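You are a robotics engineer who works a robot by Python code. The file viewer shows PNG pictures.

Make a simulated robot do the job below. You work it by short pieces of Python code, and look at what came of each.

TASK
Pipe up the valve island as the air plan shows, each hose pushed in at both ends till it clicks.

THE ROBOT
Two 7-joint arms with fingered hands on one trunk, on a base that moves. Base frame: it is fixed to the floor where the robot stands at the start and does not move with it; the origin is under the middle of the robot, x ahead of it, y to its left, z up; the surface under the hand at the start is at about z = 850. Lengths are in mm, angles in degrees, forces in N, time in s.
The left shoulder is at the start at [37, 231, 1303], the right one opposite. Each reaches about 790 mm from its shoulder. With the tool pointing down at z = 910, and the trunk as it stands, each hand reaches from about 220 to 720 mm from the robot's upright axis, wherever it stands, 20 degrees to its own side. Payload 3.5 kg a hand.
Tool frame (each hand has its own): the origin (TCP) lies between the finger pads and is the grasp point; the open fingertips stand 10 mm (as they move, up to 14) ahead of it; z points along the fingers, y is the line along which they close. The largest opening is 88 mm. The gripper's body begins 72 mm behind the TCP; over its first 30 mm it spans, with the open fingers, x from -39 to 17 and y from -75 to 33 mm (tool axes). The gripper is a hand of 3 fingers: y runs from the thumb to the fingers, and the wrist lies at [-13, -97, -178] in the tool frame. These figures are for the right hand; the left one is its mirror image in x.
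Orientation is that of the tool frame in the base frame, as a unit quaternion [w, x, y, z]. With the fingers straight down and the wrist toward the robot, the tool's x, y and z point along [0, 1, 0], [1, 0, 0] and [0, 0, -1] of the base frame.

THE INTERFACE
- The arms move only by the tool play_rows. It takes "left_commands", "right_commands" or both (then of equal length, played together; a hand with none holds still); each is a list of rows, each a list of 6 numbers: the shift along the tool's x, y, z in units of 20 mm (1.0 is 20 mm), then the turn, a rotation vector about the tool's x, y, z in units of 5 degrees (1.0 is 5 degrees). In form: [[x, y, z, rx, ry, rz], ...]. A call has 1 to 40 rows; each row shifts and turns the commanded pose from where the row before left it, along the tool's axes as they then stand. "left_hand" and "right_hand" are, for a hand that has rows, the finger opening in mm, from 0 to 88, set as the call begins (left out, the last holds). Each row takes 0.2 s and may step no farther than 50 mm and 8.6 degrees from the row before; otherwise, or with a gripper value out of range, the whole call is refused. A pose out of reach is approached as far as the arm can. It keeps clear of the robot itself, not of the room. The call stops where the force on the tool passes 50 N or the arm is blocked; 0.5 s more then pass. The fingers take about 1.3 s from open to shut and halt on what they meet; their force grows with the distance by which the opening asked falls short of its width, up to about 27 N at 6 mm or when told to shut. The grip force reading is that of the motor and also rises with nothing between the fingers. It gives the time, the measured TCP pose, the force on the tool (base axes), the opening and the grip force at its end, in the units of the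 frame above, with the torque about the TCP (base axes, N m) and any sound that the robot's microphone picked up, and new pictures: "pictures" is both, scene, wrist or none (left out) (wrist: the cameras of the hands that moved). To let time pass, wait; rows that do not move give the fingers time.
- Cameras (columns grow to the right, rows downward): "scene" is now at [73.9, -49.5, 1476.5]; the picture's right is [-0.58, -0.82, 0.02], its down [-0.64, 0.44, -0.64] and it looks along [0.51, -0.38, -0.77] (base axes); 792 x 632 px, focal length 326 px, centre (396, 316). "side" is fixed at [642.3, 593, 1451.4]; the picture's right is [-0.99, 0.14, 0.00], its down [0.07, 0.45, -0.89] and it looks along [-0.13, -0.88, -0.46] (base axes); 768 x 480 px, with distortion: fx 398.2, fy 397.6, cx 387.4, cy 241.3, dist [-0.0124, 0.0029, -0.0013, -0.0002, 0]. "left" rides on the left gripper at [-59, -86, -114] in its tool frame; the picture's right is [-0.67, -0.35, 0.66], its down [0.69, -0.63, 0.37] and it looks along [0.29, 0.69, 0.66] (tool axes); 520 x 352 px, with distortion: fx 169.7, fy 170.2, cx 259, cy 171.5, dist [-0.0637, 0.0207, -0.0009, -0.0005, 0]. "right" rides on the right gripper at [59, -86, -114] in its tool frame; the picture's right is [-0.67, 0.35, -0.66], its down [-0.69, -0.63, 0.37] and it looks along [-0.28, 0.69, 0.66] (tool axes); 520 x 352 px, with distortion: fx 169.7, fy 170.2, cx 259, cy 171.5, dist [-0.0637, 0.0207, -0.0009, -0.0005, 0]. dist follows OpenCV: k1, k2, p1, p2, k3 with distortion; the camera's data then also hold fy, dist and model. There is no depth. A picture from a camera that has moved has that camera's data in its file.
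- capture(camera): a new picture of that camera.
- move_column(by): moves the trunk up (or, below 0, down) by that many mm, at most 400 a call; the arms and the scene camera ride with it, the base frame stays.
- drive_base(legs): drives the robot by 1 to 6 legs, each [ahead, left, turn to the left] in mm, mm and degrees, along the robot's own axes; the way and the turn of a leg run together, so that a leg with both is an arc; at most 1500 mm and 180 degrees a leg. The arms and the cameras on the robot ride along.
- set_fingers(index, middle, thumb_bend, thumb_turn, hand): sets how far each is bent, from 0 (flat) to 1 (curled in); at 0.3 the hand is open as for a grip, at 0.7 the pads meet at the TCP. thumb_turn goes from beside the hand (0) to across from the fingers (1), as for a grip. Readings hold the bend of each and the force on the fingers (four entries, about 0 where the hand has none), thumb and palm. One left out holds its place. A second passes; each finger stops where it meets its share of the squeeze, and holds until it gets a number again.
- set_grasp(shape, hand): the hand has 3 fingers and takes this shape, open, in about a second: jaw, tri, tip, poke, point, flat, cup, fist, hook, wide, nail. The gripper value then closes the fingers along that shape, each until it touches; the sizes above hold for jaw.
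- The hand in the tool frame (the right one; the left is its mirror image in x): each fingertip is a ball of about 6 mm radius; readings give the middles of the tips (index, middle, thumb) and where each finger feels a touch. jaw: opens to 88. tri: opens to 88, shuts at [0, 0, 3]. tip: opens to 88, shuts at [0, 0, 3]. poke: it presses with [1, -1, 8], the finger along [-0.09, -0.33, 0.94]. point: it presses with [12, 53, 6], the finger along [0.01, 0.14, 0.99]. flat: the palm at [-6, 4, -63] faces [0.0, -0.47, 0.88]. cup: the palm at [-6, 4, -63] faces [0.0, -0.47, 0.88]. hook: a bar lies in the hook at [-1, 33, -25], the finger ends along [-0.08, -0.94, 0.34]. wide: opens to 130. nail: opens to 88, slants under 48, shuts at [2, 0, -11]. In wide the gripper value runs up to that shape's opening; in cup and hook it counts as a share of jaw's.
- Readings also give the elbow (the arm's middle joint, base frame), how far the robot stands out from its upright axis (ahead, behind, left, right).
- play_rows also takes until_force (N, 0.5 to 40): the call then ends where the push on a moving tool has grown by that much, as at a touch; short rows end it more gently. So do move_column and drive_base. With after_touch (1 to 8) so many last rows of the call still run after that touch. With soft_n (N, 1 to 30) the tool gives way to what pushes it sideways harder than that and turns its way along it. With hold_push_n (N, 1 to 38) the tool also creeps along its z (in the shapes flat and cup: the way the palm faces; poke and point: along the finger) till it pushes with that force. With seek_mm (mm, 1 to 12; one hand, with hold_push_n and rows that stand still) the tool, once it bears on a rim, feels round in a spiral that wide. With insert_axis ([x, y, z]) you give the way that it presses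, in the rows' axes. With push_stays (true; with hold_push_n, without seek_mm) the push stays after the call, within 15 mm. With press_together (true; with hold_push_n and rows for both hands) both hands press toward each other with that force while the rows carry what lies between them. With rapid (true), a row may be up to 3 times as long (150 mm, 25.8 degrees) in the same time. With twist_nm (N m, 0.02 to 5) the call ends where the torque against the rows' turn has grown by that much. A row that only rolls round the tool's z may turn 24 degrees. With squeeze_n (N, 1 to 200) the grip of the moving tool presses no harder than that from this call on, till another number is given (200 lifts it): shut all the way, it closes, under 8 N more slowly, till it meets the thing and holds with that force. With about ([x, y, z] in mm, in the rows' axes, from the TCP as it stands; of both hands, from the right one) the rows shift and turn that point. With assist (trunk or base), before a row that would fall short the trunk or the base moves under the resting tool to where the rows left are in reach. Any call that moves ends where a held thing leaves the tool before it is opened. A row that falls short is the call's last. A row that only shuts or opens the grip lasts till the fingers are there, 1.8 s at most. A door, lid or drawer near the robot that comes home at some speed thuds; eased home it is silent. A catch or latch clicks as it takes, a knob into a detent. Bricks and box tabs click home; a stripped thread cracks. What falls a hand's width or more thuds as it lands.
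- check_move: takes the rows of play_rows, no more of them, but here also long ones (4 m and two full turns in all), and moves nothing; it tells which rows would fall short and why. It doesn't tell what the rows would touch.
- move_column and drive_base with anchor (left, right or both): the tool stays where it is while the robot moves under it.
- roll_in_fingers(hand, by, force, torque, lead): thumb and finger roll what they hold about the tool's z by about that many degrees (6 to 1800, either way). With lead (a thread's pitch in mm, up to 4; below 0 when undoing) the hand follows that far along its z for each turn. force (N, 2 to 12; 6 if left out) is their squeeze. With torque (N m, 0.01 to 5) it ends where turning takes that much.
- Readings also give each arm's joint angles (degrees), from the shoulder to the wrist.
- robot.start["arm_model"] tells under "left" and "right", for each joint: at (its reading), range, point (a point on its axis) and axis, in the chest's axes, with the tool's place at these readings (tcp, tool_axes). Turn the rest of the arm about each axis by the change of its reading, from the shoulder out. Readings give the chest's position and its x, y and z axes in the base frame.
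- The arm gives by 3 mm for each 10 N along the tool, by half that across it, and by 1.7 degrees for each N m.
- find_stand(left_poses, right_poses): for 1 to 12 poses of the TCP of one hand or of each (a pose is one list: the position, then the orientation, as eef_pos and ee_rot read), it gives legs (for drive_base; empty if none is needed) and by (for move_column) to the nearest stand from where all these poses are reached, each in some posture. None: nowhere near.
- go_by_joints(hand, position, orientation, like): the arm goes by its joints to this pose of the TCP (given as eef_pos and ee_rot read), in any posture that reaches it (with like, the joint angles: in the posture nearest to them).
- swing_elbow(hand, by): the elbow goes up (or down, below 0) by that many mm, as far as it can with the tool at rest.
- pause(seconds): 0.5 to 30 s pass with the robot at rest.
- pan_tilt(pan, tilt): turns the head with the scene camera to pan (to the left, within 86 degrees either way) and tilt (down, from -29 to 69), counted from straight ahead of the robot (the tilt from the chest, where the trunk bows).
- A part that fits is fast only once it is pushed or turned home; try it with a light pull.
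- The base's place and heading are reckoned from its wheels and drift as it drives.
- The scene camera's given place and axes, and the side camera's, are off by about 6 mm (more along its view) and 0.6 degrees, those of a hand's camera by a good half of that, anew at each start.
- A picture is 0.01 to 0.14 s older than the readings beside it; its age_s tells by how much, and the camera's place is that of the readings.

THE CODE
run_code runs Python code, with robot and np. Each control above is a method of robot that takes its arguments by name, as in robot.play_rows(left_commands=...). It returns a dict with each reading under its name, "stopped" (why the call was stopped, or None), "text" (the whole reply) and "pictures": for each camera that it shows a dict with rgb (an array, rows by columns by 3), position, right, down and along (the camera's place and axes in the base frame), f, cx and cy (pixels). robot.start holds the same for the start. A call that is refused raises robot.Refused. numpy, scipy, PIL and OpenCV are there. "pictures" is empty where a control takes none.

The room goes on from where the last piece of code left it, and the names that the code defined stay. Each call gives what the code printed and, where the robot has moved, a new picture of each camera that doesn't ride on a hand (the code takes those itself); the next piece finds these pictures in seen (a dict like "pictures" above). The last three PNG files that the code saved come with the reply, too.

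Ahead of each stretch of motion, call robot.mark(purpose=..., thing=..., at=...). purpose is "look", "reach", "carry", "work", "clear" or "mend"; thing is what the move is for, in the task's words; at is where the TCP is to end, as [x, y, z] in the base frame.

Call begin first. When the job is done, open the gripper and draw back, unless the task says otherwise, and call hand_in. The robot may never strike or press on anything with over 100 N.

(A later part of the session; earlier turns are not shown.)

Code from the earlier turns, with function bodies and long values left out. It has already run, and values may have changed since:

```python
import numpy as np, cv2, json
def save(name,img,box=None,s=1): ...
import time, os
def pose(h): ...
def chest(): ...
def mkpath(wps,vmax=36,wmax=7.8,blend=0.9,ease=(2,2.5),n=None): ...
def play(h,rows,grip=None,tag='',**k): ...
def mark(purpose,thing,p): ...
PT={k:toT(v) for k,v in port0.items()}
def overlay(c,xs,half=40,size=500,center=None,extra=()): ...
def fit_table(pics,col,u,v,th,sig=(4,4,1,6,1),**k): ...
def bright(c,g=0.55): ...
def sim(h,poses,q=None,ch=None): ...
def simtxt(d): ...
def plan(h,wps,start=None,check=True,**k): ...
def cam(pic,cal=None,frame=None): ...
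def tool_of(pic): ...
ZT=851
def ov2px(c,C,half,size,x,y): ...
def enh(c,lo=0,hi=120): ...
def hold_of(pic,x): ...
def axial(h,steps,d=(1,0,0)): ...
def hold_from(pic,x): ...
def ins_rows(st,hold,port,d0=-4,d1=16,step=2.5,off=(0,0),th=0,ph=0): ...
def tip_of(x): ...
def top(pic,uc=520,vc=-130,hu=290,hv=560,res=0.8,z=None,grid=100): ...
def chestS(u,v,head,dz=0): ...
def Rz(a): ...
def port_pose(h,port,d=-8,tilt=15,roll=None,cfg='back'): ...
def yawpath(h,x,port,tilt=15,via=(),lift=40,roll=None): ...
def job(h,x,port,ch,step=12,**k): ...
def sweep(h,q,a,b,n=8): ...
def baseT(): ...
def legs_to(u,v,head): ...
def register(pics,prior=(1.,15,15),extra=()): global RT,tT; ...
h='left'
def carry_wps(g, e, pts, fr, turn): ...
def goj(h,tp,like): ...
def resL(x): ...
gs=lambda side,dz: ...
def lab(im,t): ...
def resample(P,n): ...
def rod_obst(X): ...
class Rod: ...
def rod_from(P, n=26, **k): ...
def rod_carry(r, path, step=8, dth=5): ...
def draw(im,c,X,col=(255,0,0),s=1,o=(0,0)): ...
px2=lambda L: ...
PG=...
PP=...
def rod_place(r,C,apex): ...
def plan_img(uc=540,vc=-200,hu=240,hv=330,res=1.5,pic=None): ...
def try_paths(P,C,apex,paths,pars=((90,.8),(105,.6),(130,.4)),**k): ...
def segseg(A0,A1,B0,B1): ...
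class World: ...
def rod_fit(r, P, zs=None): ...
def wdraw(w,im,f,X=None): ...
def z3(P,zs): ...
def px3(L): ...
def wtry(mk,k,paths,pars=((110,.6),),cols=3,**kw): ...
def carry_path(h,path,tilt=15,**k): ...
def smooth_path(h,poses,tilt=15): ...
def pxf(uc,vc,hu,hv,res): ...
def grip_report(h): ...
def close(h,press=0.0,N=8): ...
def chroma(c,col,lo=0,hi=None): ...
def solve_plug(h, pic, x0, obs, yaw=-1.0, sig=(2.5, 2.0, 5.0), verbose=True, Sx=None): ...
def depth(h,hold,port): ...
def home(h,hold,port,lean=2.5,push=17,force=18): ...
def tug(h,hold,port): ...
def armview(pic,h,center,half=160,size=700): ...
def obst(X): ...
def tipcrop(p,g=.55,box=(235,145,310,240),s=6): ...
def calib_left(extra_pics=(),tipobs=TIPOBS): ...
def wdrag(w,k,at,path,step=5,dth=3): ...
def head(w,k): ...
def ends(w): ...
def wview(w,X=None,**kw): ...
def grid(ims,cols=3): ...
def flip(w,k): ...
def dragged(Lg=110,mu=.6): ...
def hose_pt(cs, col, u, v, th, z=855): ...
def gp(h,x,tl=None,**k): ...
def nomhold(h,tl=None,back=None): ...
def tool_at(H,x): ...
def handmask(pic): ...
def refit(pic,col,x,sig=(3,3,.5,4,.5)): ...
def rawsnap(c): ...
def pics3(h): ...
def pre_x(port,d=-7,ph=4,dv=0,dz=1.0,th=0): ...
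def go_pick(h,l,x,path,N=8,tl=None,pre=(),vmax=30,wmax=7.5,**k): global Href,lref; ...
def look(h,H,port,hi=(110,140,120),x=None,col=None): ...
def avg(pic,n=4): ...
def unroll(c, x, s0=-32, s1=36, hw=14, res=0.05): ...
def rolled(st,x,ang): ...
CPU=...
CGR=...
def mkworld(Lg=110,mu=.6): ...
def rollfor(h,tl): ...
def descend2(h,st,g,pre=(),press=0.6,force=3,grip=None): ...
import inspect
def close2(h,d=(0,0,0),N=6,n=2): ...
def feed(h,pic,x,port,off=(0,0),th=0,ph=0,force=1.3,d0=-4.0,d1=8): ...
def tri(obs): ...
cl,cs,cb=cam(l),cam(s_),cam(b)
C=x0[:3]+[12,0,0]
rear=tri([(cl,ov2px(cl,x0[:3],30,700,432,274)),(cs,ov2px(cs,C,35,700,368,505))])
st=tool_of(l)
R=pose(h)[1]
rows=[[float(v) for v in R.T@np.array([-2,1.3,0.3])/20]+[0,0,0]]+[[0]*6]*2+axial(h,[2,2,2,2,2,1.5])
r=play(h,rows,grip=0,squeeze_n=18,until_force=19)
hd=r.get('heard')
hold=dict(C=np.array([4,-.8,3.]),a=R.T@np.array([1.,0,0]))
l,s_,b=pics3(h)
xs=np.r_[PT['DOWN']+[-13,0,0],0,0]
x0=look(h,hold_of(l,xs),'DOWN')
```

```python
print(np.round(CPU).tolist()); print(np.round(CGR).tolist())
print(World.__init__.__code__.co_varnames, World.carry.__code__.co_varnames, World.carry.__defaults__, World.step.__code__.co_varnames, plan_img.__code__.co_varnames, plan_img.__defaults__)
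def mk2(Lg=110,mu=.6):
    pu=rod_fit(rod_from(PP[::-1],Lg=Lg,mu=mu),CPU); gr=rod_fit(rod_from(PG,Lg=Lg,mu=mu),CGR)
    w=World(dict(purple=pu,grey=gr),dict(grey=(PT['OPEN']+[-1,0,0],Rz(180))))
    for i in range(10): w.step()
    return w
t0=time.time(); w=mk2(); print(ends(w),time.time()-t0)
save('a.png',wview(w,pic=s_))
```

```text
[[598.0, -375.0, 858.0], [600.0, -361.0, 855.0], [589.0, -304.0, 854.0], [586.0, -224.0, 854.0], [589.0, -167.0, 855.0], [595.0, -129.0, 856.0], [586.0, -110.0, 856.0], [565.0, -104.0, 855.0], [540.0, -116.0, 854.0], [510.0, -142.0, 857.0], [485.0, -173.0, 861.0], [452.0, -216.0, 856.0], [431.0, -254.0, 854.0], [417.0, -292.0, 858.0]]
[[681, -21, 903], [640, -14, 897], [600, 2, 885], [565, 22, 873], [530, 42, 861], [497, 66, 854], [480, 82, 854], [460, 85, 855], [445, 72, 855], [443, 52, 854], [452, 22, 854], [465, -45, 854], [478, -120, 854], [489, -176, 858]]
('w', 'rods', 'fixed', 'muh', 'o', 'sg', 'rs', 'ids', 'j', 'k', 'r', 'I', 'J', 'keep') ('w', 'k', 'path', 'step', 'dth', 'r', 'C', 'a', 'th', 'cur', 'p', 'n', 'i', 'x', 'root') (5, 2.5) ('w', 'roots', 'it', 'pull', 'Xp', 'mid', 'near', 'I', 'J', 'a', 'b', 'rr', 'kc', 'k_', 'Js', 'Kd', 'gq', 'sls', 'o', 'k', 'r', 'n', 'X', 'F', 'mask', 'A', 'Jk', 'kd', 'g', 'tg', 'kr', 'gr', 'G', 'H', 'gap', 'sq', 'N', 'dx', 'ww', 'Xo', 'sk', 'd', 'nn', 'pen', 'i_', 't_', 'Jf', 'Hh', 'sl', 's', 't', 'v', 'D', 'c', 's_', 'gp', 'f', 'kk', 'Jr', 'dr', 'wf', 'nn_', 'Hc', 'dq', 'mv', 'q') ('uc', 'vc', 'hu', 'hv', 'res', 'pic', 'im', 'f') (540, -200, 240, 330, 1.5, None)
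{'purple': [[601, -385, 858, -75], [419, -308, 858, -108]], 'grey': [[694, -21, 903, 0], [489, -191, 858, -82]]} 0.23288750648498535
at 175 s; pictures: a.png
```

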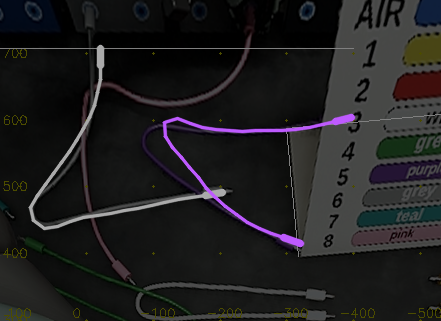

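```python
f7=pxf(520,-130,290,420,.7)
CPU=np.array([(601,-364,858)]+f7([(915,302,4),(850,316,3),(740,327,3),(640,320,3),(575,312,4),(545,325,4),(538,350,3),(555,382,3),(600,420,5),(660,462,10),(740,510,5),(820,552,7)]))
print(np.linalg.norm(np.diff(CPU,axis=0),axis=1).sum())
kw=dict(uc=520,vc=-150,hu=220,hv=290,res=1.2,pic=s_)
ims=[]
for at,path in [((565,-87),[(0,0,15,0),(-40,120,15,0),(-40,120,0,0)]),((565,-87),[(0,0,15,0),(-90,110,15,0),(-90,110,0,0)]),((565,-87),[(0,0,15,0),(-120,130,15,20),(-120,130,0,20)]),((565,-87),[(0,0,15,0),(-150,100,15,30),(-150,100,0,30)]),((565,-87),[(0,0,15,0),(-60,150,15,20),(-60,150,0,20)]),((565,-87),[(0,0,15,0),(-120,70,15,30),(-120,70,0,30)])]:
    w=mk2(); wdrag(w,'purple',at,path); print(path[1],ends(w)); ims.append(wview(w,**kw))
save('a.png',grid(ims,3))
```

```text
542.0177377646618
(-40, 120, 15, 0) {'purple': [[569, -250, 858, -75], [448, -222, 858, -97]], 'grey': [[694, -21, 903, 0], [491, -190, 859, -82]]}
(-90, 110, 15, 0) {'purple': [[559, -251, 858, -66], [434, -242, 858, -88]], 'grey': [[694, -21, 903, 0], [490, -190, 858, -83]]}
(-120, 130, 15, 20) {'purple': [[549, -221, 858, -63], [437, -226, 858, -81]], 'grey': [[694, -21, 903, 0], [491, -190, 858, -82]]}
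(-150, 100, 15, 30) {'purple': [[549, -238, 859, -57], [431, -256, 858, -76]], 'grey': [[694, -21, 903, 0], [490, -190, 858, -81]]}
(-60, 150, 15, 20) {'purple': [[563, -215, 859, -74], [455, -202, 858, -92]], 'grey': [[694, -21, 903, 0], [491, -190, 858, -82]]}
(-120, 70, 15, 30) {'purple': [[568, -273, 858, -58], [430, -286, 858, -86]], 'grey': [[694, -21, 903, 0], [490, -190, 858, -83]]}
at 175 s; pictures: a.png
```

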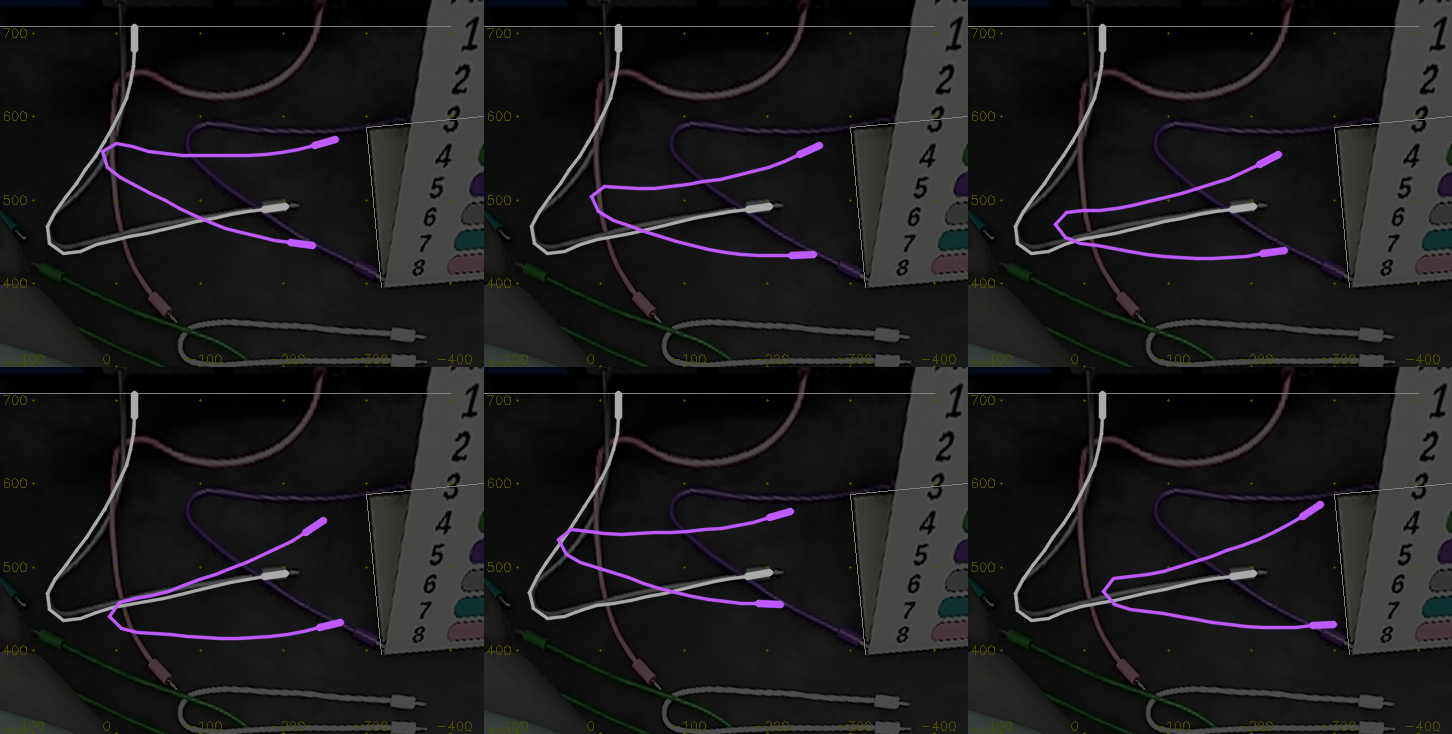

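```python
import copy
def dragged(path,at=(565,-87),Lg=110,mu=.6):
    w=mk2(Lg,mu); wdrag(w,'purple',at,path); return w
D={'A':[(0,0,15,0),(-120,130,15,20),(-120,130,0,20)],'B':[(0,0,15,0),(-170,180,15,30),(-170,180,0,30)],'C':[(0,0,15,0),(-80,200,25,20),(-80,200,5,20)]}
W0={k:dragged(p) for k,p in D.items()}
for k in W0: print(k,ends(W0[k]))
fin=[(694,-372.6,903,0)]
ims=[]
for k in 'ABC':
  for fl,mid in [(0,[(600,-240,935,-30),(640,-340,935,-10),(672,-372,905,0)]),(1,[(540,-220,935,-50),(630,-330,935,-10),(672,-372,905,0)])]:
    t0=time.time(); w=copy.deepcopy(W0[k]); 
    if fl: flip(w,'purple')
    h0=head(w,'purple'); w.carry('purple',[(h0[0],h0[1],880,h0[3])]+mid+fin); M=np.array(w.mom)
    print(k,fl,ends(w)['purple'],(M[-1]/1e3).round(),round(time.time()-t0,1)); ims.append(wview(w,**kw))
save('a.png',grid(ims,3))
```

```text
A {'purple': [[549, -221, 858, -63], [437, -226, 858, -81]], 'grey': [[694, -21, 903, 0], [491, -190, 858, -82]]}
B {'purple': [[520, -161, 859, -62], [428, -174, 858, -71]], 'grey': [[694, -21, 903, 0], [491, -189, 858, -81]]}
C {'purple': [[546, -162, 859, -73], [457, -154, 858, -85]], 'grey': [[694, -21, 903, 0], [491, -190, 858, -82]]}
A 0 [[694, -373, 903, 0], [386, -280, 858, -118]] [  2.   9. -19.] 1.6
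A 1 [[694, -373, 903, 0], [677, -405, 858, -50]] [  1.   9. -11.] 2.1
B 0 [[694, -373, 903, 0], [365, -245, 858, -137]] [  2.   9. -19.] 2.4
B 1 [[694, -373, 903, 0], [685, -292, 859, -31]] [ 0.  9. -6.] 2.2
C 0 [[694, -373, 903, 0], [371, -238, 858, -139]] [  2.   9. -19.] 2.0
C 1 [[694, -373, 903, 0], [697, -383, 858, -51]] [  1.  10. -13.] 2.1
at 175 s; pictures: a.png
```

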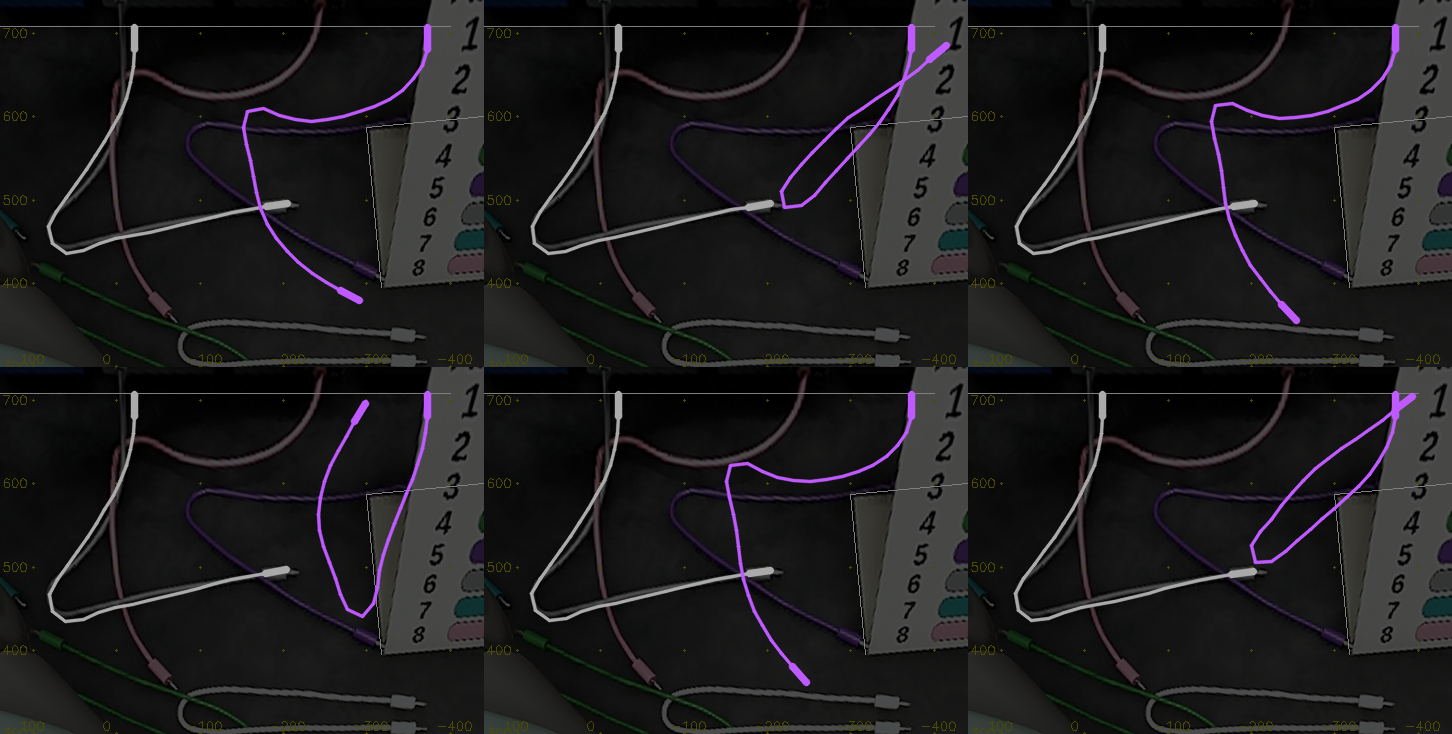

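```python
t0=time.time(); w=mkworld(); print(ends(w)); h0=head(w,'pink')
w.carry('pink',[(h0[0],h0[1],872,h0[3]),(585,-200,895,-50),(645,-237,902,2),(694,-241,903,0)]); print(ends(w),time.time()-t0)
pkrod=w.rods['pink']; grrod=w.rods['grey']
def mk3(Lg=110,mu=.6):
    pu=rod_fit(rod_from(PP[::-1],Lg=Lg,mu=mu),CPU)
    w=World(dict(purple=pu,pink=copy.deepcopy(pkrod),grey=copy.deepcopy(grrod)),dict(grey=(PT['OPEN']+[-1,0,0],Rz(180)),pink=(PT['DOWN']+[-1,0,0],Rz(180))))
    for i in range(10): w.step()
    return w
w=mk3(); ims=[wview(w,**kw)]; print(ends(w))
W1={}
for nm,at,path in [('a',(455,-225),[(-55,135,0,25)]),('b',(455,-225),[(-45,150,0,35)]),('c',(445,-245),[(-35,170,0,40)]),('d',(516,-132),[(-10,90,0,30)]),('e',(445,-245),[(-50,150,0,10)])]:
    w=mk3(); wdrag(w,'purple',at,path); W1[nm]=w; print(nm,ends(w)); ims.append(wview(w,**kw))
save('a.png',grid(ims,3))
```

```text
{'purple': [[600, -364, 858, -74], [423, -298, 859, -112]], 'pink': [[552, -140, 863, -95], [378, -45, 858, -138]], 'grey': [[694, -21, 903, 0], [488, -191, 858, -82]]}
{'purple': [[598, -363, 858, -75], [422, -301, 859, -117]], 'pink': [[694, -241, 903, 0], [348, -47, 858, -160]], 'grey': [[694, -21, 903, 0], [489, -192, 858, -83]]} 2.287961006164551
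{'purple': [[603, -374, 858, -73], [421, -300, 859, -113]], 'pink': [[694, -241, 903, 0], [348, -46, 858, -165]], 'grey': [[694, -21, 903, 0], [490, -192, 858, -82]]}
a {'purple': [[584, -338, 858, -71], [341, -169, 858, -150]], 'pink': [[694, -241, 903, 0], [348, -46, 858, -172]], 'grey': [[694, -21, 903, 0], [492, -194, 859, -81]]}
b {'purple': [[578, -326, 858, -73], [349, -161, 858, -147]], 'pink': [[694, -241, 903, 0], [348, -46, 858, -172]], 'grey': [[694, -21, 903, 0], [492, -194, 858, -81]]}
c {'purple': [[584, -339, 858, -74], [347, -129, 858, -161]], 'pink': [[694, -241, 903, 0], [347, -46, 858, -172]], 'grey': [[694, -21, 903, 0], [492, -193, 858, -81]]}
d {'purple': [[575, -278, 858, -79], [443, -235, 858, -106]], 'pink': [[694, -241, 903, 0], [348, -46, 858, -171]], 'grey': [[694, -21, 903, 0], [492, -193, 859, -81]]}
e {'purple': [[594, -359, 858, -72], [342, -140, 858, -165]], 'pink': [[694, -241, 903, 0], [348, -46, 858, -172]], 'grey': [[694, -21, 903, 0], [492, -193, 859, -81]]}
at 175 s; pictures: a.png
```

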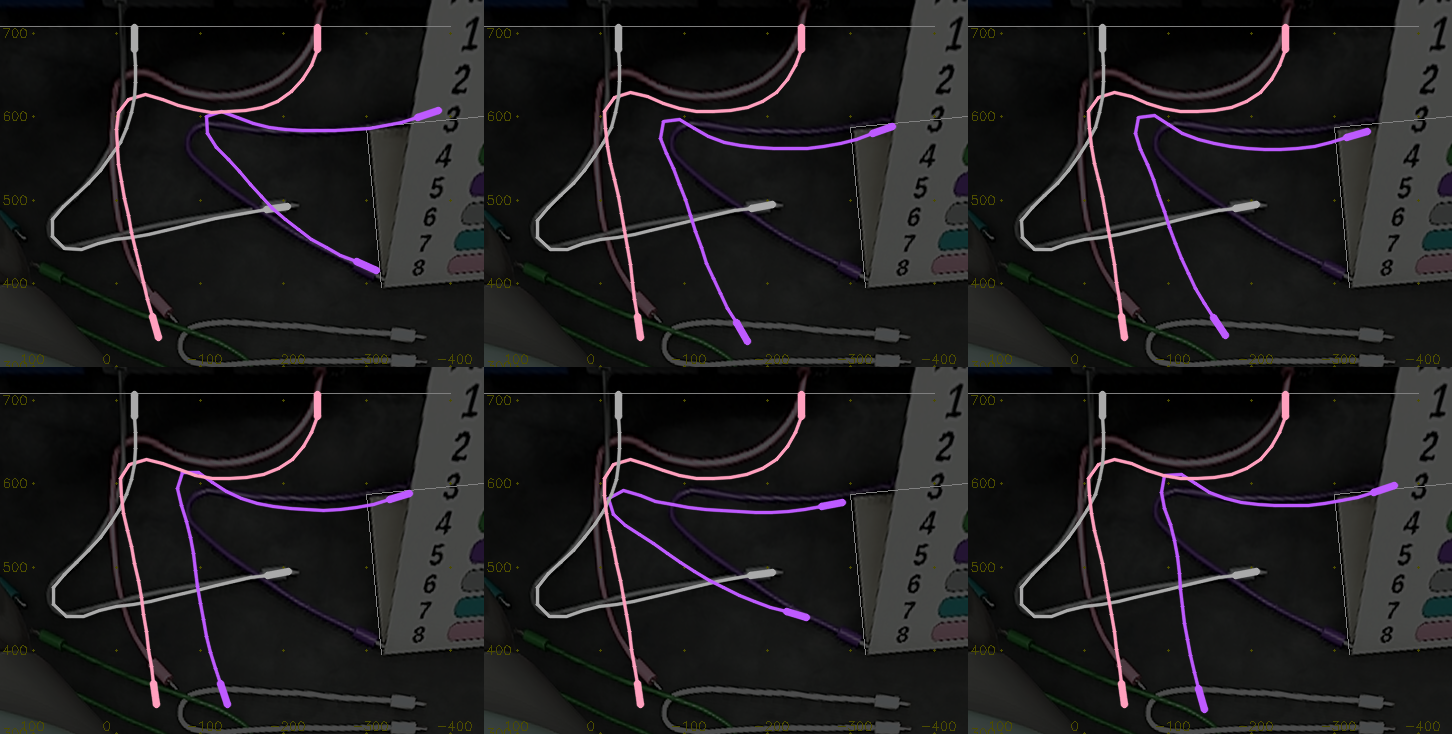

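```python
W1={}; ims=[]
for nm,at,path in [('a',(565,-87),[(-30,120,0,10)]),('b',(565,-87),[(-35,160,0,10)])]:
    w=mk3(); wdrag(w,'purple',at,path); W1[nm]=w; print(nm,ends(w)); ims.append(wview(w,**kw))
    for mid in [[(600,-250,935,-35),(640,-340,935,-10),(672,-372,905,0)],[(630,-215,935,0),(660,-300,935,10),(665,-365,925,10),(672,-372,905,0)],[(560,-160,960,-30),(640,-230,960,10),(665,-360,935,10),(672,-372,905,0)]]:
        w=copy.deepcopy(W1[nm]); h0=head(w,'purple'); w.carry('purple',[(h0[0],h0[1],880,h0[3])]+mid+fin); M=np.array(w.mom)
        print('  ',ends(w)['purple'],(M[-1]/1e3).round()); ims.append(wview(w,**kw))
save('a.png',grid(ims,4))
```

```text
a {'purple': [[573, -251, 858, -78], [457, -224, 858, -99]], 'pink': [[694, -241, 903, 0], [347, -46, 858, -172]], 'grey': [[694, -21, 903, 0], [492, -192, 859, -81]]}
   [[694, -373, 903, 0], [392, -264, 858, -124]] [  2.   9. -20.]
   [[694, -373, 903, 0], [390, -267, 858, -124]] [  2.   9. -18.]
   [[694, -373, 903, 0], [390, -271, 858, -122]] [  2.   9. -18.]
b {'purple': [[565, -210, 858, -79], [466, -187, 858, -95]], 'pink': [[694, -241, 903, 0], [347, -46, 858, -173]], 'grey': [[694, -21, 903, 0], [492, -192, 859, -81]]}
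   [[694, -373, 903, 0], [384, -247, 858, -134]] [  2.   9. -19.]
   [[694, -373, 903, 0], [381, -251, 858, -134]] [  2.   9. -17.]
   [[694, -373, 903, 0], [384, -267, 858, -126]] [  2.   9. -18.]
at 175 s; pictures: a.png
```

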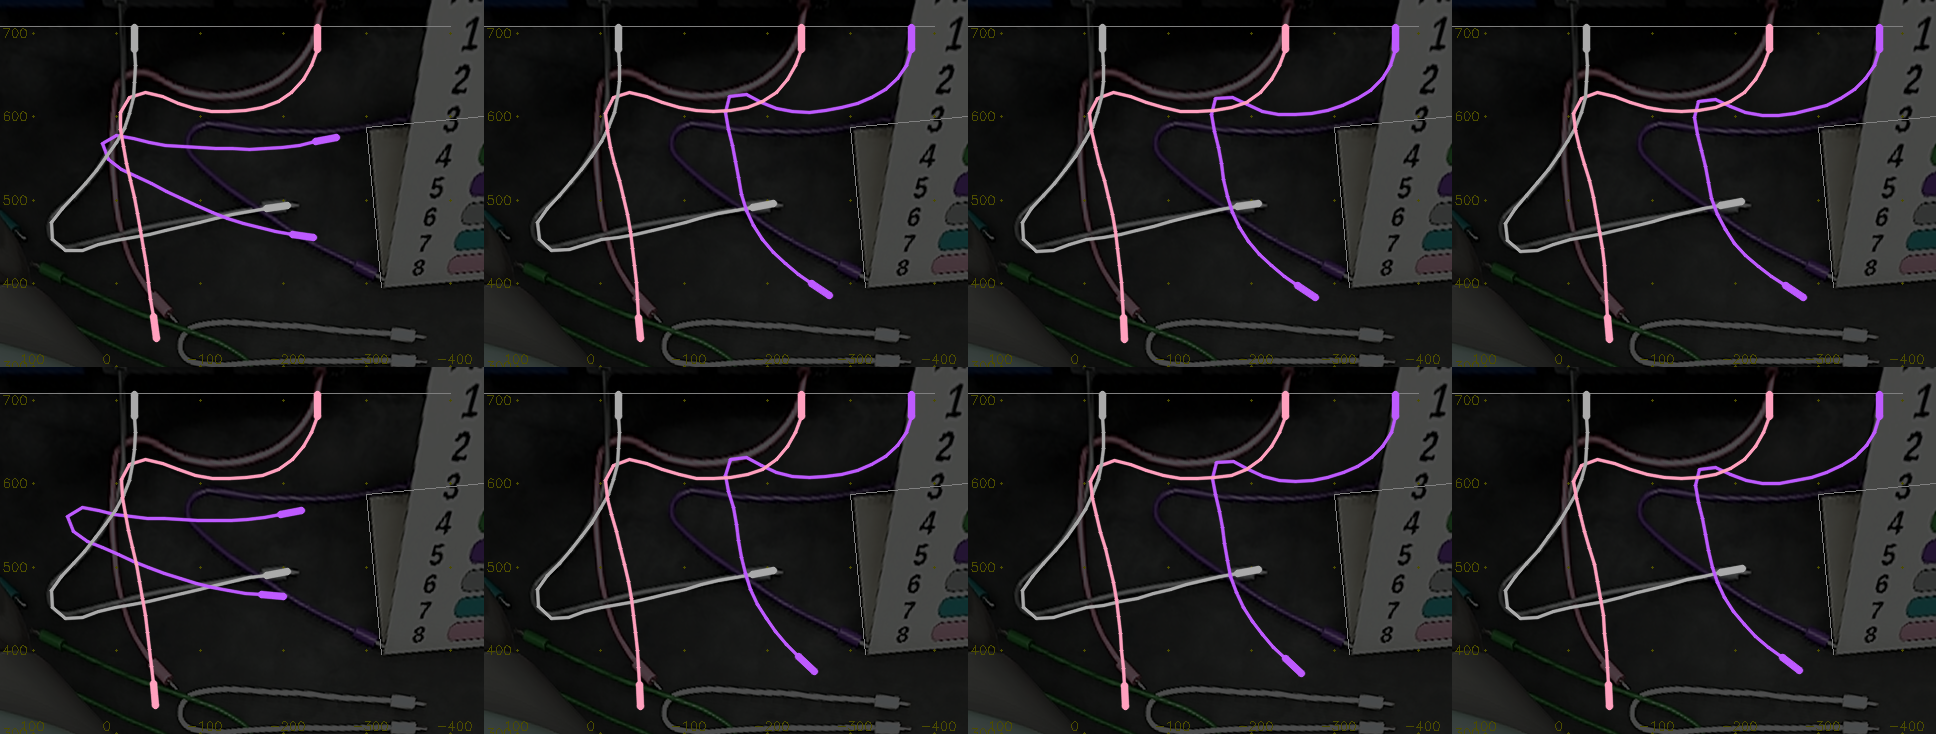

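```python
DONE=['grey OPEN','pink DOWN']
def leave(h,wps,grip=23,up=(-14,0,30),thing=None,purpose='reach',**k):
    # let go, rise off the sleeve and fly on in one call
    st=pose(h); k.setdefault('vmax',36); k.setdefault('wmax',8); k.setdefault('blend',.8); k.setdefault('ease',(3,2.5))
    rows,poses,ok=plan(h,[(st[0]+np.array(up,float),st[1])]+wps,start=st,check=False,**k)
    return [[0]*6]+rows,poses,ok
xa=np.array([566,-87,858,-5,0]); ga=gp(h,xa,back=2)
rows,poses,ok=leave(h,[(ga[0]+[25,-35,80],ga[1]),(ga[0]+[0,0,26],ga[1])])
for p in poses: print(p[0].round(0),end=' ')
if ok:
    mark('clear','pink hose',poses[2][0]); play(h,rows[:4],grip=23) if False else None
    mark('reach','purple hose',ga[0]); play(h,rows,grip=23)
    l,s_,b=pics3(h)
    save('a.png',np.hstack([top(l,560,-87,70,70,.2,z=ZT+3,grid=20),top(s_,560,-87,70,70,.2,z=ZT+3,grid=20)]))
```

```text
10 rows;  | err 0.000 arm 38(row 0) hand 11 self 300 limit 36 q4min 86 q6min 33 dq 10 end [-15, 95, -15, 105, -62, 34, 102] (11, 'low', 6)
[ 686. -239.  911.] [ 677. -234.  922.] [ 660. -218.  934.] [ 641. -194.  938.] [ 622. -168.  939.] [ 604. -143.  938.] [ 587. -120.  927.] [ 573. -101.  906.] [566. -91. 892.] [564. -88. 887.] left T [560.2 -89.9 885.7] q [-14.  95. -16. 105. -63.  34. 103.] elbow [ 419.  195. 1223.] F [ 0.1  0.1 -0.5] w 22.1 gf 0.1 t 178.5
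   {"left joints allow a turn about the tool's z of": [220.0, -10.0]}
at 179 s; pictures: scene, side, a.png
```

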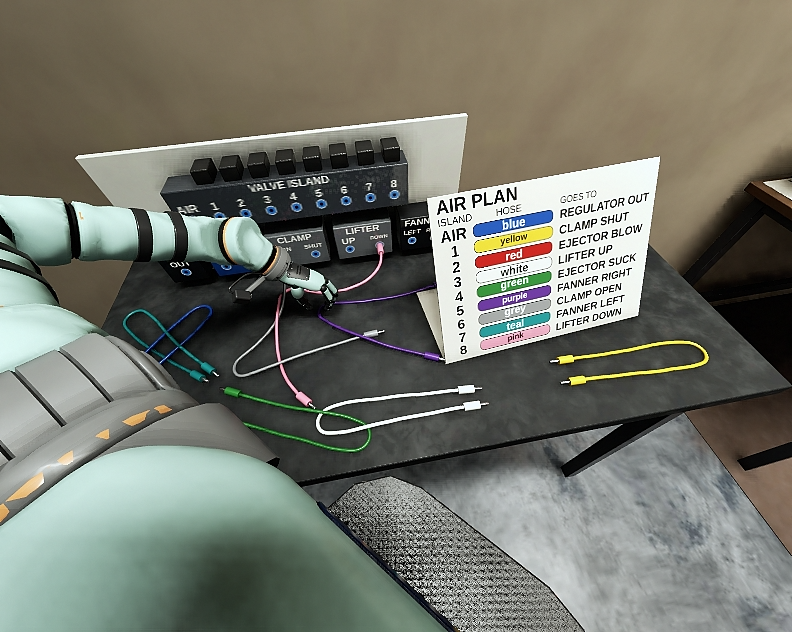

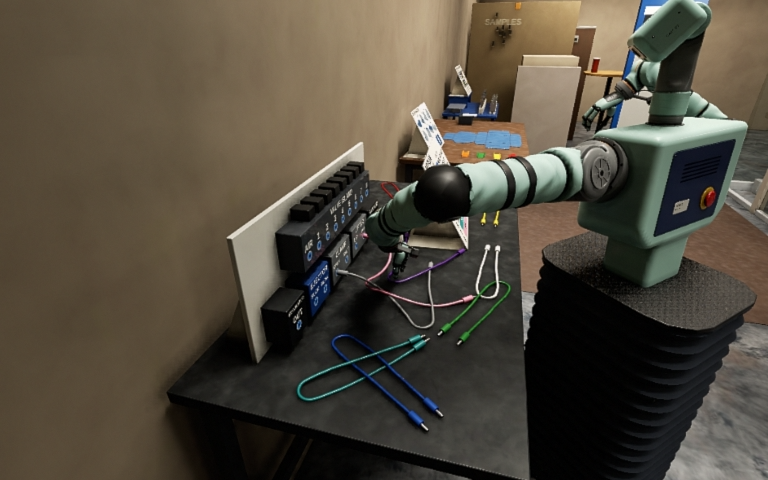

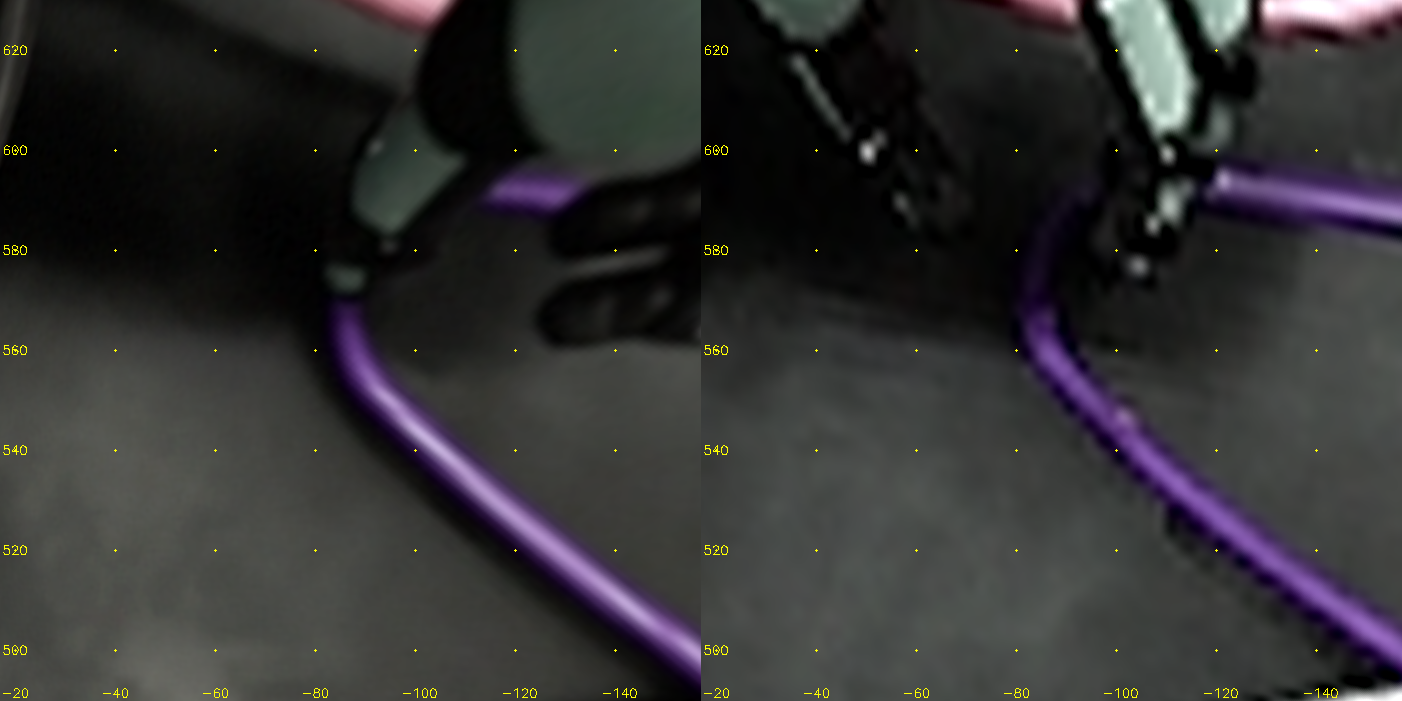

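```python
xa=np.array([566,-86,858,0,0]); ga=gp(h,xa,back=2); st=tool_of(l)
descend2(h,st,ga,pre=[ga[0]+[0,0,12],ga[0]+[0,0,6]],press=-0.3,force=2); grip_report(h); print(pose(h)[0]-ga[0])
st=pose(h); en=(st[0]+[-32,138,0],Rz(10)@st[1])
rows,poses,ok=plan(h,[en],start=st,check=False,vmax=16,wmax=5)
if ok and st[0][2]<ga[0][2]+2.5:
    mark('carry','purple hose',en[0])
    play(h,[[0]*6]*3+rows,grip=0,squeeze_n=4); grip_report(h)
l,s_,b=pics3(h)
save('b.png',top(s_,520,-130,290,420,0.7)); save('a.png',bright(cam(l),.7)['rgb'],s=2)
```

```text
left T [563.7 -85.7 860.3] q [-11.  92. -21. 104. -66.  29. 110.] elbow [ 421.  198. 1208.] F [ 0.5 -0.1  0.8] w 22.9 gf 0.1 t 181.3
   {'left_touch': [[-8.3, 18.2, 10.4], None, None], "left joints allow a turn about the tool's z of": [230.0, -10.0], 'a touch in row 10; it went on from row 13': ''}
  F [0.5, 0.1, 0.0] tips [[-5.2, 17.8, 3.5], [9.5, 16.7, 2.6], [-0.4, -17.9, 1.5]] touch-tip [[-3.1, 0.4, 6.9], None, None]
[-0.1  1.1 -0.9]
12 rows;  | err 0.000 arm 115(row 0) hand 21 self 293 limit 7 q4min 104 q6min 25 dq 6 end [-58, 82, 18, 105, -53, 30, 89] (21, 'table', 6)
left T [532.5  51.5 861.4] q [-59.  82.  18. 104. -52.  30.  88.] elbow [ 333.  262. 1232.] F [ 0.6 -2.6  0.8] w 0.0 gf 4.4 t 185.3
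   {'left_touch': [None, [7.4, 4.0, 12.0], None], "left joints allow a turn about the tool's z of": [210.0, -20.0]}
  F [0.3, 0.4, 0.0] tips [[-5.5, 6.0, 4.3], [10.4, 4.5, 5.1], [0.9, -9.3, 4.4]] touch-tip [None, [-3.0, -0.5, 6.9], None]
at 185 s; pictures: scene, side, b.png, a.png
```

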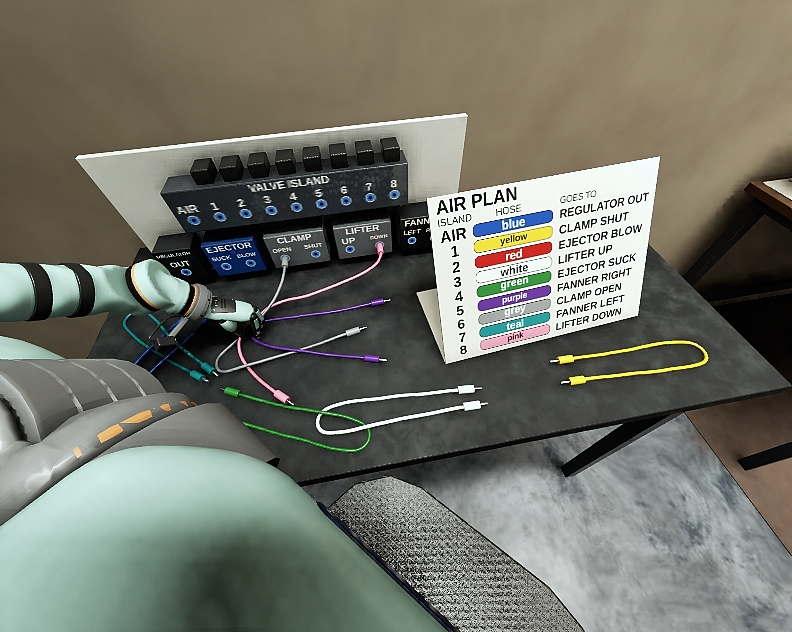

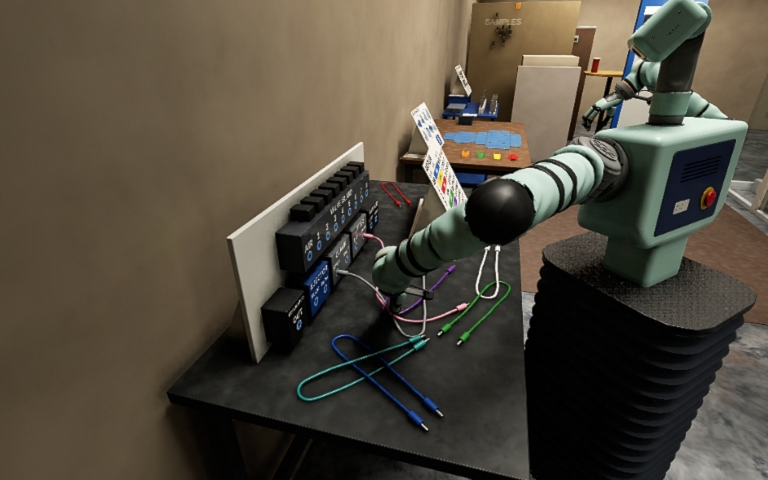

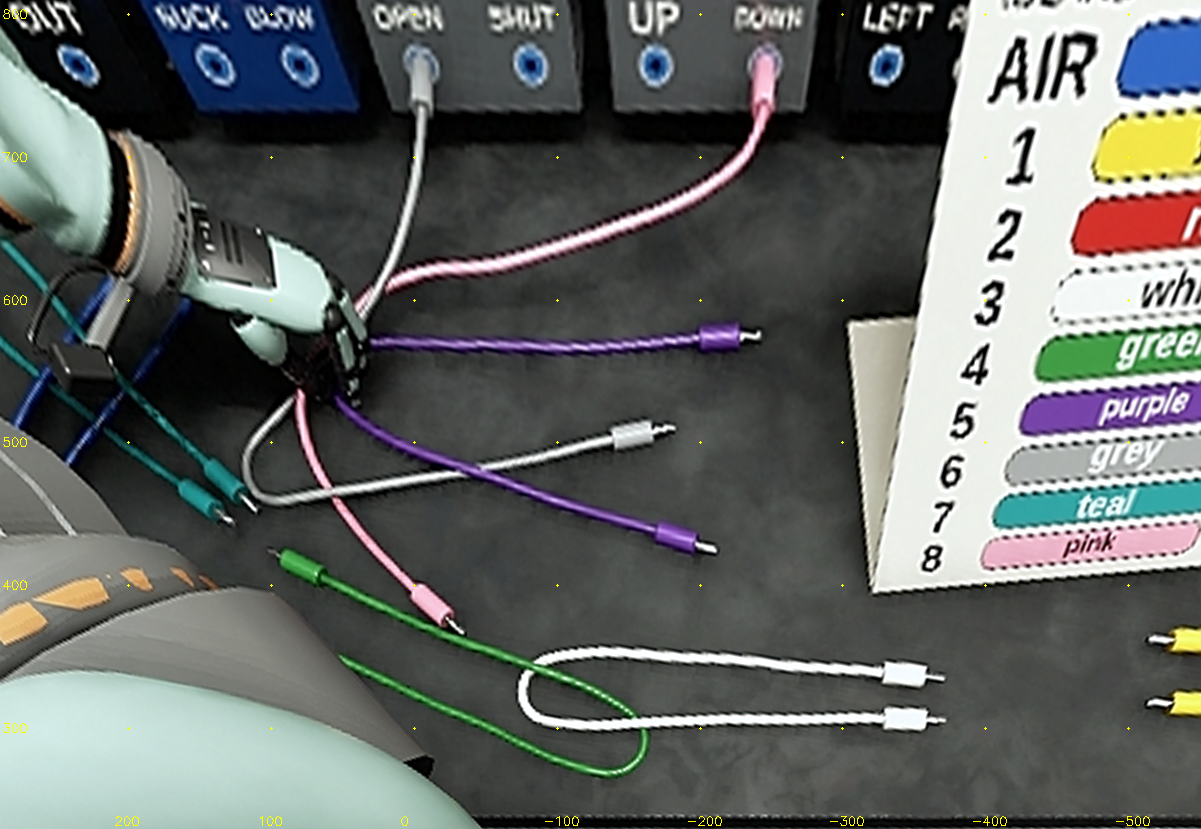

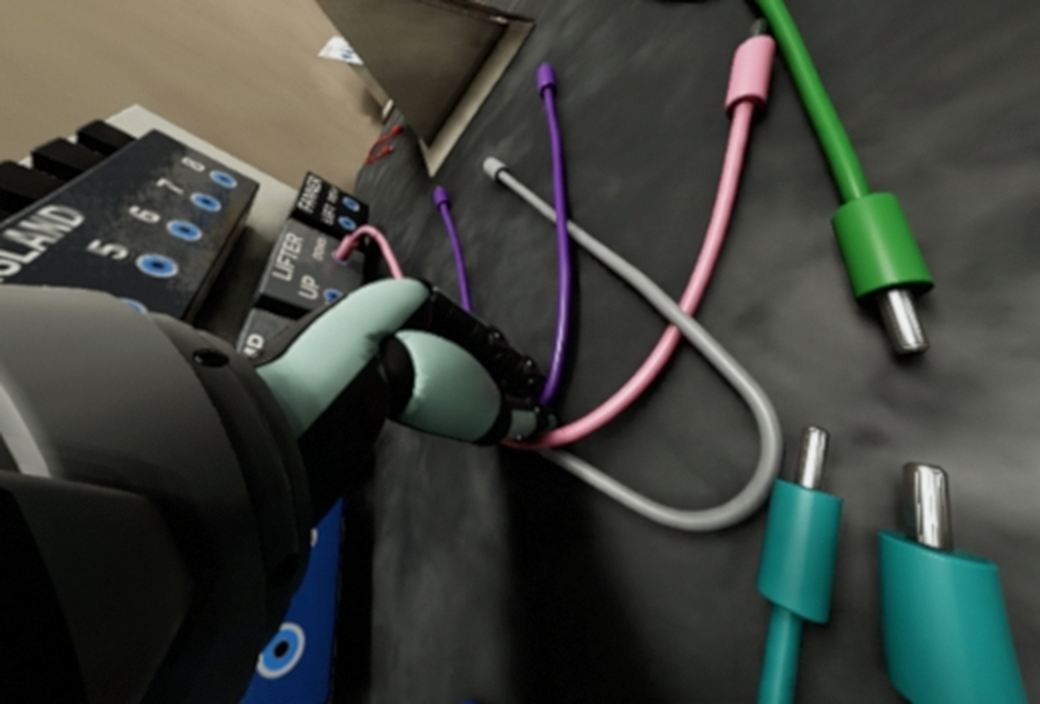

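```python
xp=fit_table([s_,l],'purple',573,-213,-88); print(np.round(xp,1))
ch=chest()
for dth in (10,15,20,25):
  for dr in (0,2):
    g=gp(h,np.r_[xp[:2],858,xp[3],0],dth=dth,roll=rollfor(h,4)+dr,side=-2)
    st=pose(h); poses=mkpath([st,(st[0]+[0,0,45],st[1]),(g[0]+[-15,20,55],g[1]),(g[0]+[0,0,22],g[1]),g])
    print(dth,dr,(g[0]+g[1]@[13,-97,-178]).round(),simtxt(sim(h,poses)))
```

```text
[ 572.3 -215.2  858.3  -87.7    0.     7.    26. ]
10 0 [ 664. -190. 1040.] err 0.017 arm 18(row 15) hand -3 self 273 limit 0 q4min 68 q6min 30 dq 20 end [45, 63, -51, 69, -99, 104, 29]
10 2 [ 658. -192. 1043.] err 0.020 arm 24(row 15) hand 2 self 275 limit 0 q4min 70 q6min 30 dq 21 end [44, 64, -51, 71, -100, 102, 32]
15 0 [ 662. -182. 1040.] err 0.019 arm 20(row 14) hand -1 self 276 limit 0 q4min 70 q6min 30 dq 20 end [43, 64, -49, 70, -97, 101, 35]
15 2 [ 656. -184. 1043.] err 0.022 arm 26(row 14) hand 4 self 278 limit 0 q4min 72 q6min 30 dq 21 end [43, 65, -49, 73, -98, 99, 37]
20 0 [ 659. -174. 1040.] err 0.020 arm 23(row 13) hand 1 self 279 limit 0 q4min 72 q6min 30 dq 20 end [41, 65, -48, 72, -95, 97, 41]
20 2 [ 653. -177. 1043.] err 0.023 arm 28(row 13) hand 7 self 280 limit 0 q4min 74 q6min 30 dq 20 end [41, 66, -48, 74, -96, 95, 43]
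25 0 [ 656. -167. 1040.] err 0.013 arm 26(row 13) hand 4 self 281 limit 0 q4min 74 q6min 30 dq 20 end [39, 66, -46, 74, -93, 93, 47]
25 2 [ 650. -169. 1043.] err 0.016 arm 31(row 13) hand 10 self 283 limit 0 q4min 75 q6min 30 dq 21 end [39, 67, -47, 76, -94, 91, 49]
at 185 s; pictures: none, as the robot has not moved
```

```python
THING='purple hose'
g=gp(h,np.r_[xp[:2],858,xp[3],0],dth=20,roll=rollfor(h,4)+1.5,side=-2)
rows,poses,ok=leave(h,[(np.array([545,-120,925.]),Rz(-35)@Rz(-10)@pose(h)[1]),(g[0]+[-3,0,24],g[1])],up=(0,-18,42),vmax=34)
for p in poses: print(p[0].round(0),end=' ')
c=robot.check_move(left_commands=rows); print(c['text'][:300])
```

```text
14 rows;  | err 0.016 arm 29(row 13) hand 8 self 286 limit 0 q4min 77 q6min 29 dq 27 end [42, 69, -48, 78, -94, 96, 45] (9, 'island', 0)
[533.  49. 866.] [533.  41. 880.] [534.  23. 899.] [536.  -5. 908.] [538. -31. 912.] [540. -56. 916.] [542. -82. 919.] [ 544. -107.  921.] [ 548. -130.  918.] [ 552. -152.  911.] [ 557. -173.  902.] [ 562. -194.  893.] [ 565. -206.  887.] [ 566. -210.  885.] every row is in reach
left fingertips at the last pose, as now bent (base frame): [[427.0, -418.0, 879.0], [429.0, -433.0, 880.0], [442.0, -424.0, 881.0]]
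at 185 s; pictures: scene, side
```

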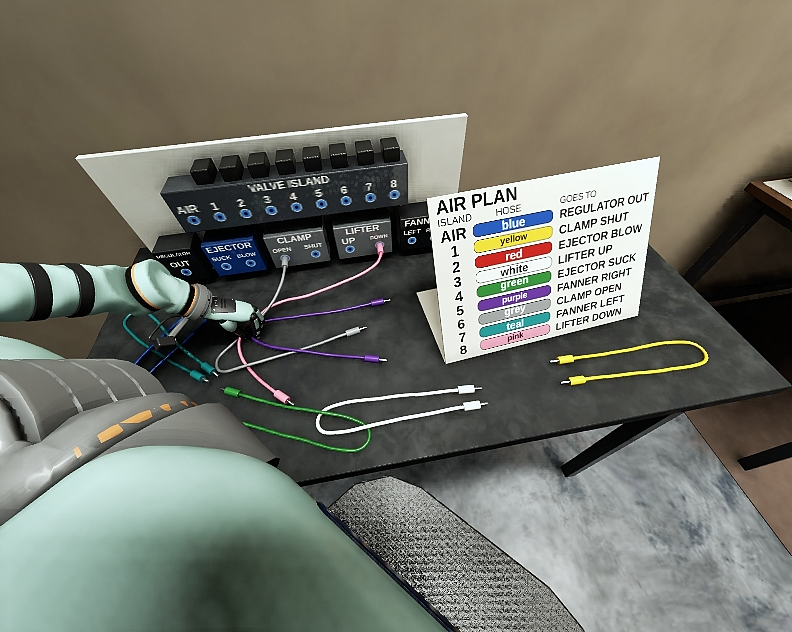

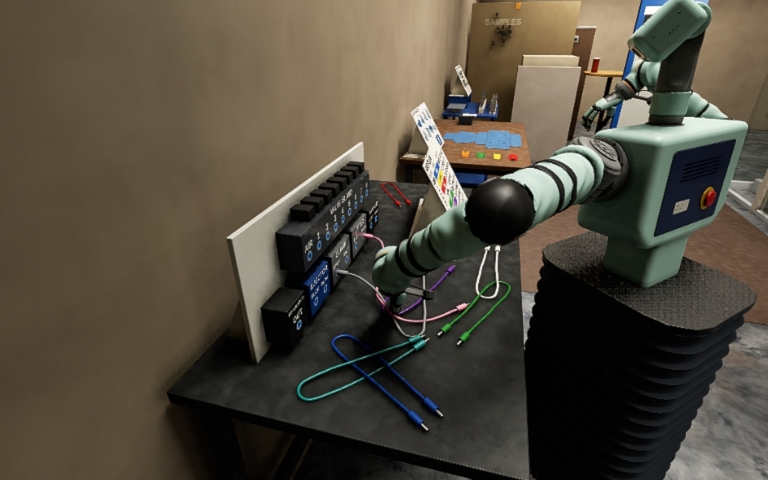

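```python
mark('reach',THING,g[0]); play(h,[[0]*6]+rows,grip=29)
l,s_,b=pics3(h)
xp2=fit_table([s_,l],'purple',xp[0],xp[1],xp[3],skip=handmask(l)); print(np.round(xp2,1))
save('a.png',np.hstack([overlay(enh(cam(l),0,110),[xp2],40,600),overlay(enh(cam(s_),0,140),[xp2],45,600)]))
save('b.png',top(s_,520,-130,290,420,0.9))
```

```text
left T [ 566.9 -210.8  885.7] q [ 40.  69. -45.  79. -96.  97.  45.] elbow [ 487.   55. 1133.] F [ 0.2 -0.5 -0.3] w 30.2 gf 0.0 t 189.6
   {"left joints allow a turn about the tool's z of": [190.0, -100.0]}
[ 570.8 -216.1  858.7  -84.1   -0.2    7.    26. ]
at 190 s; pictures: scene, side, a.png, b.png
```

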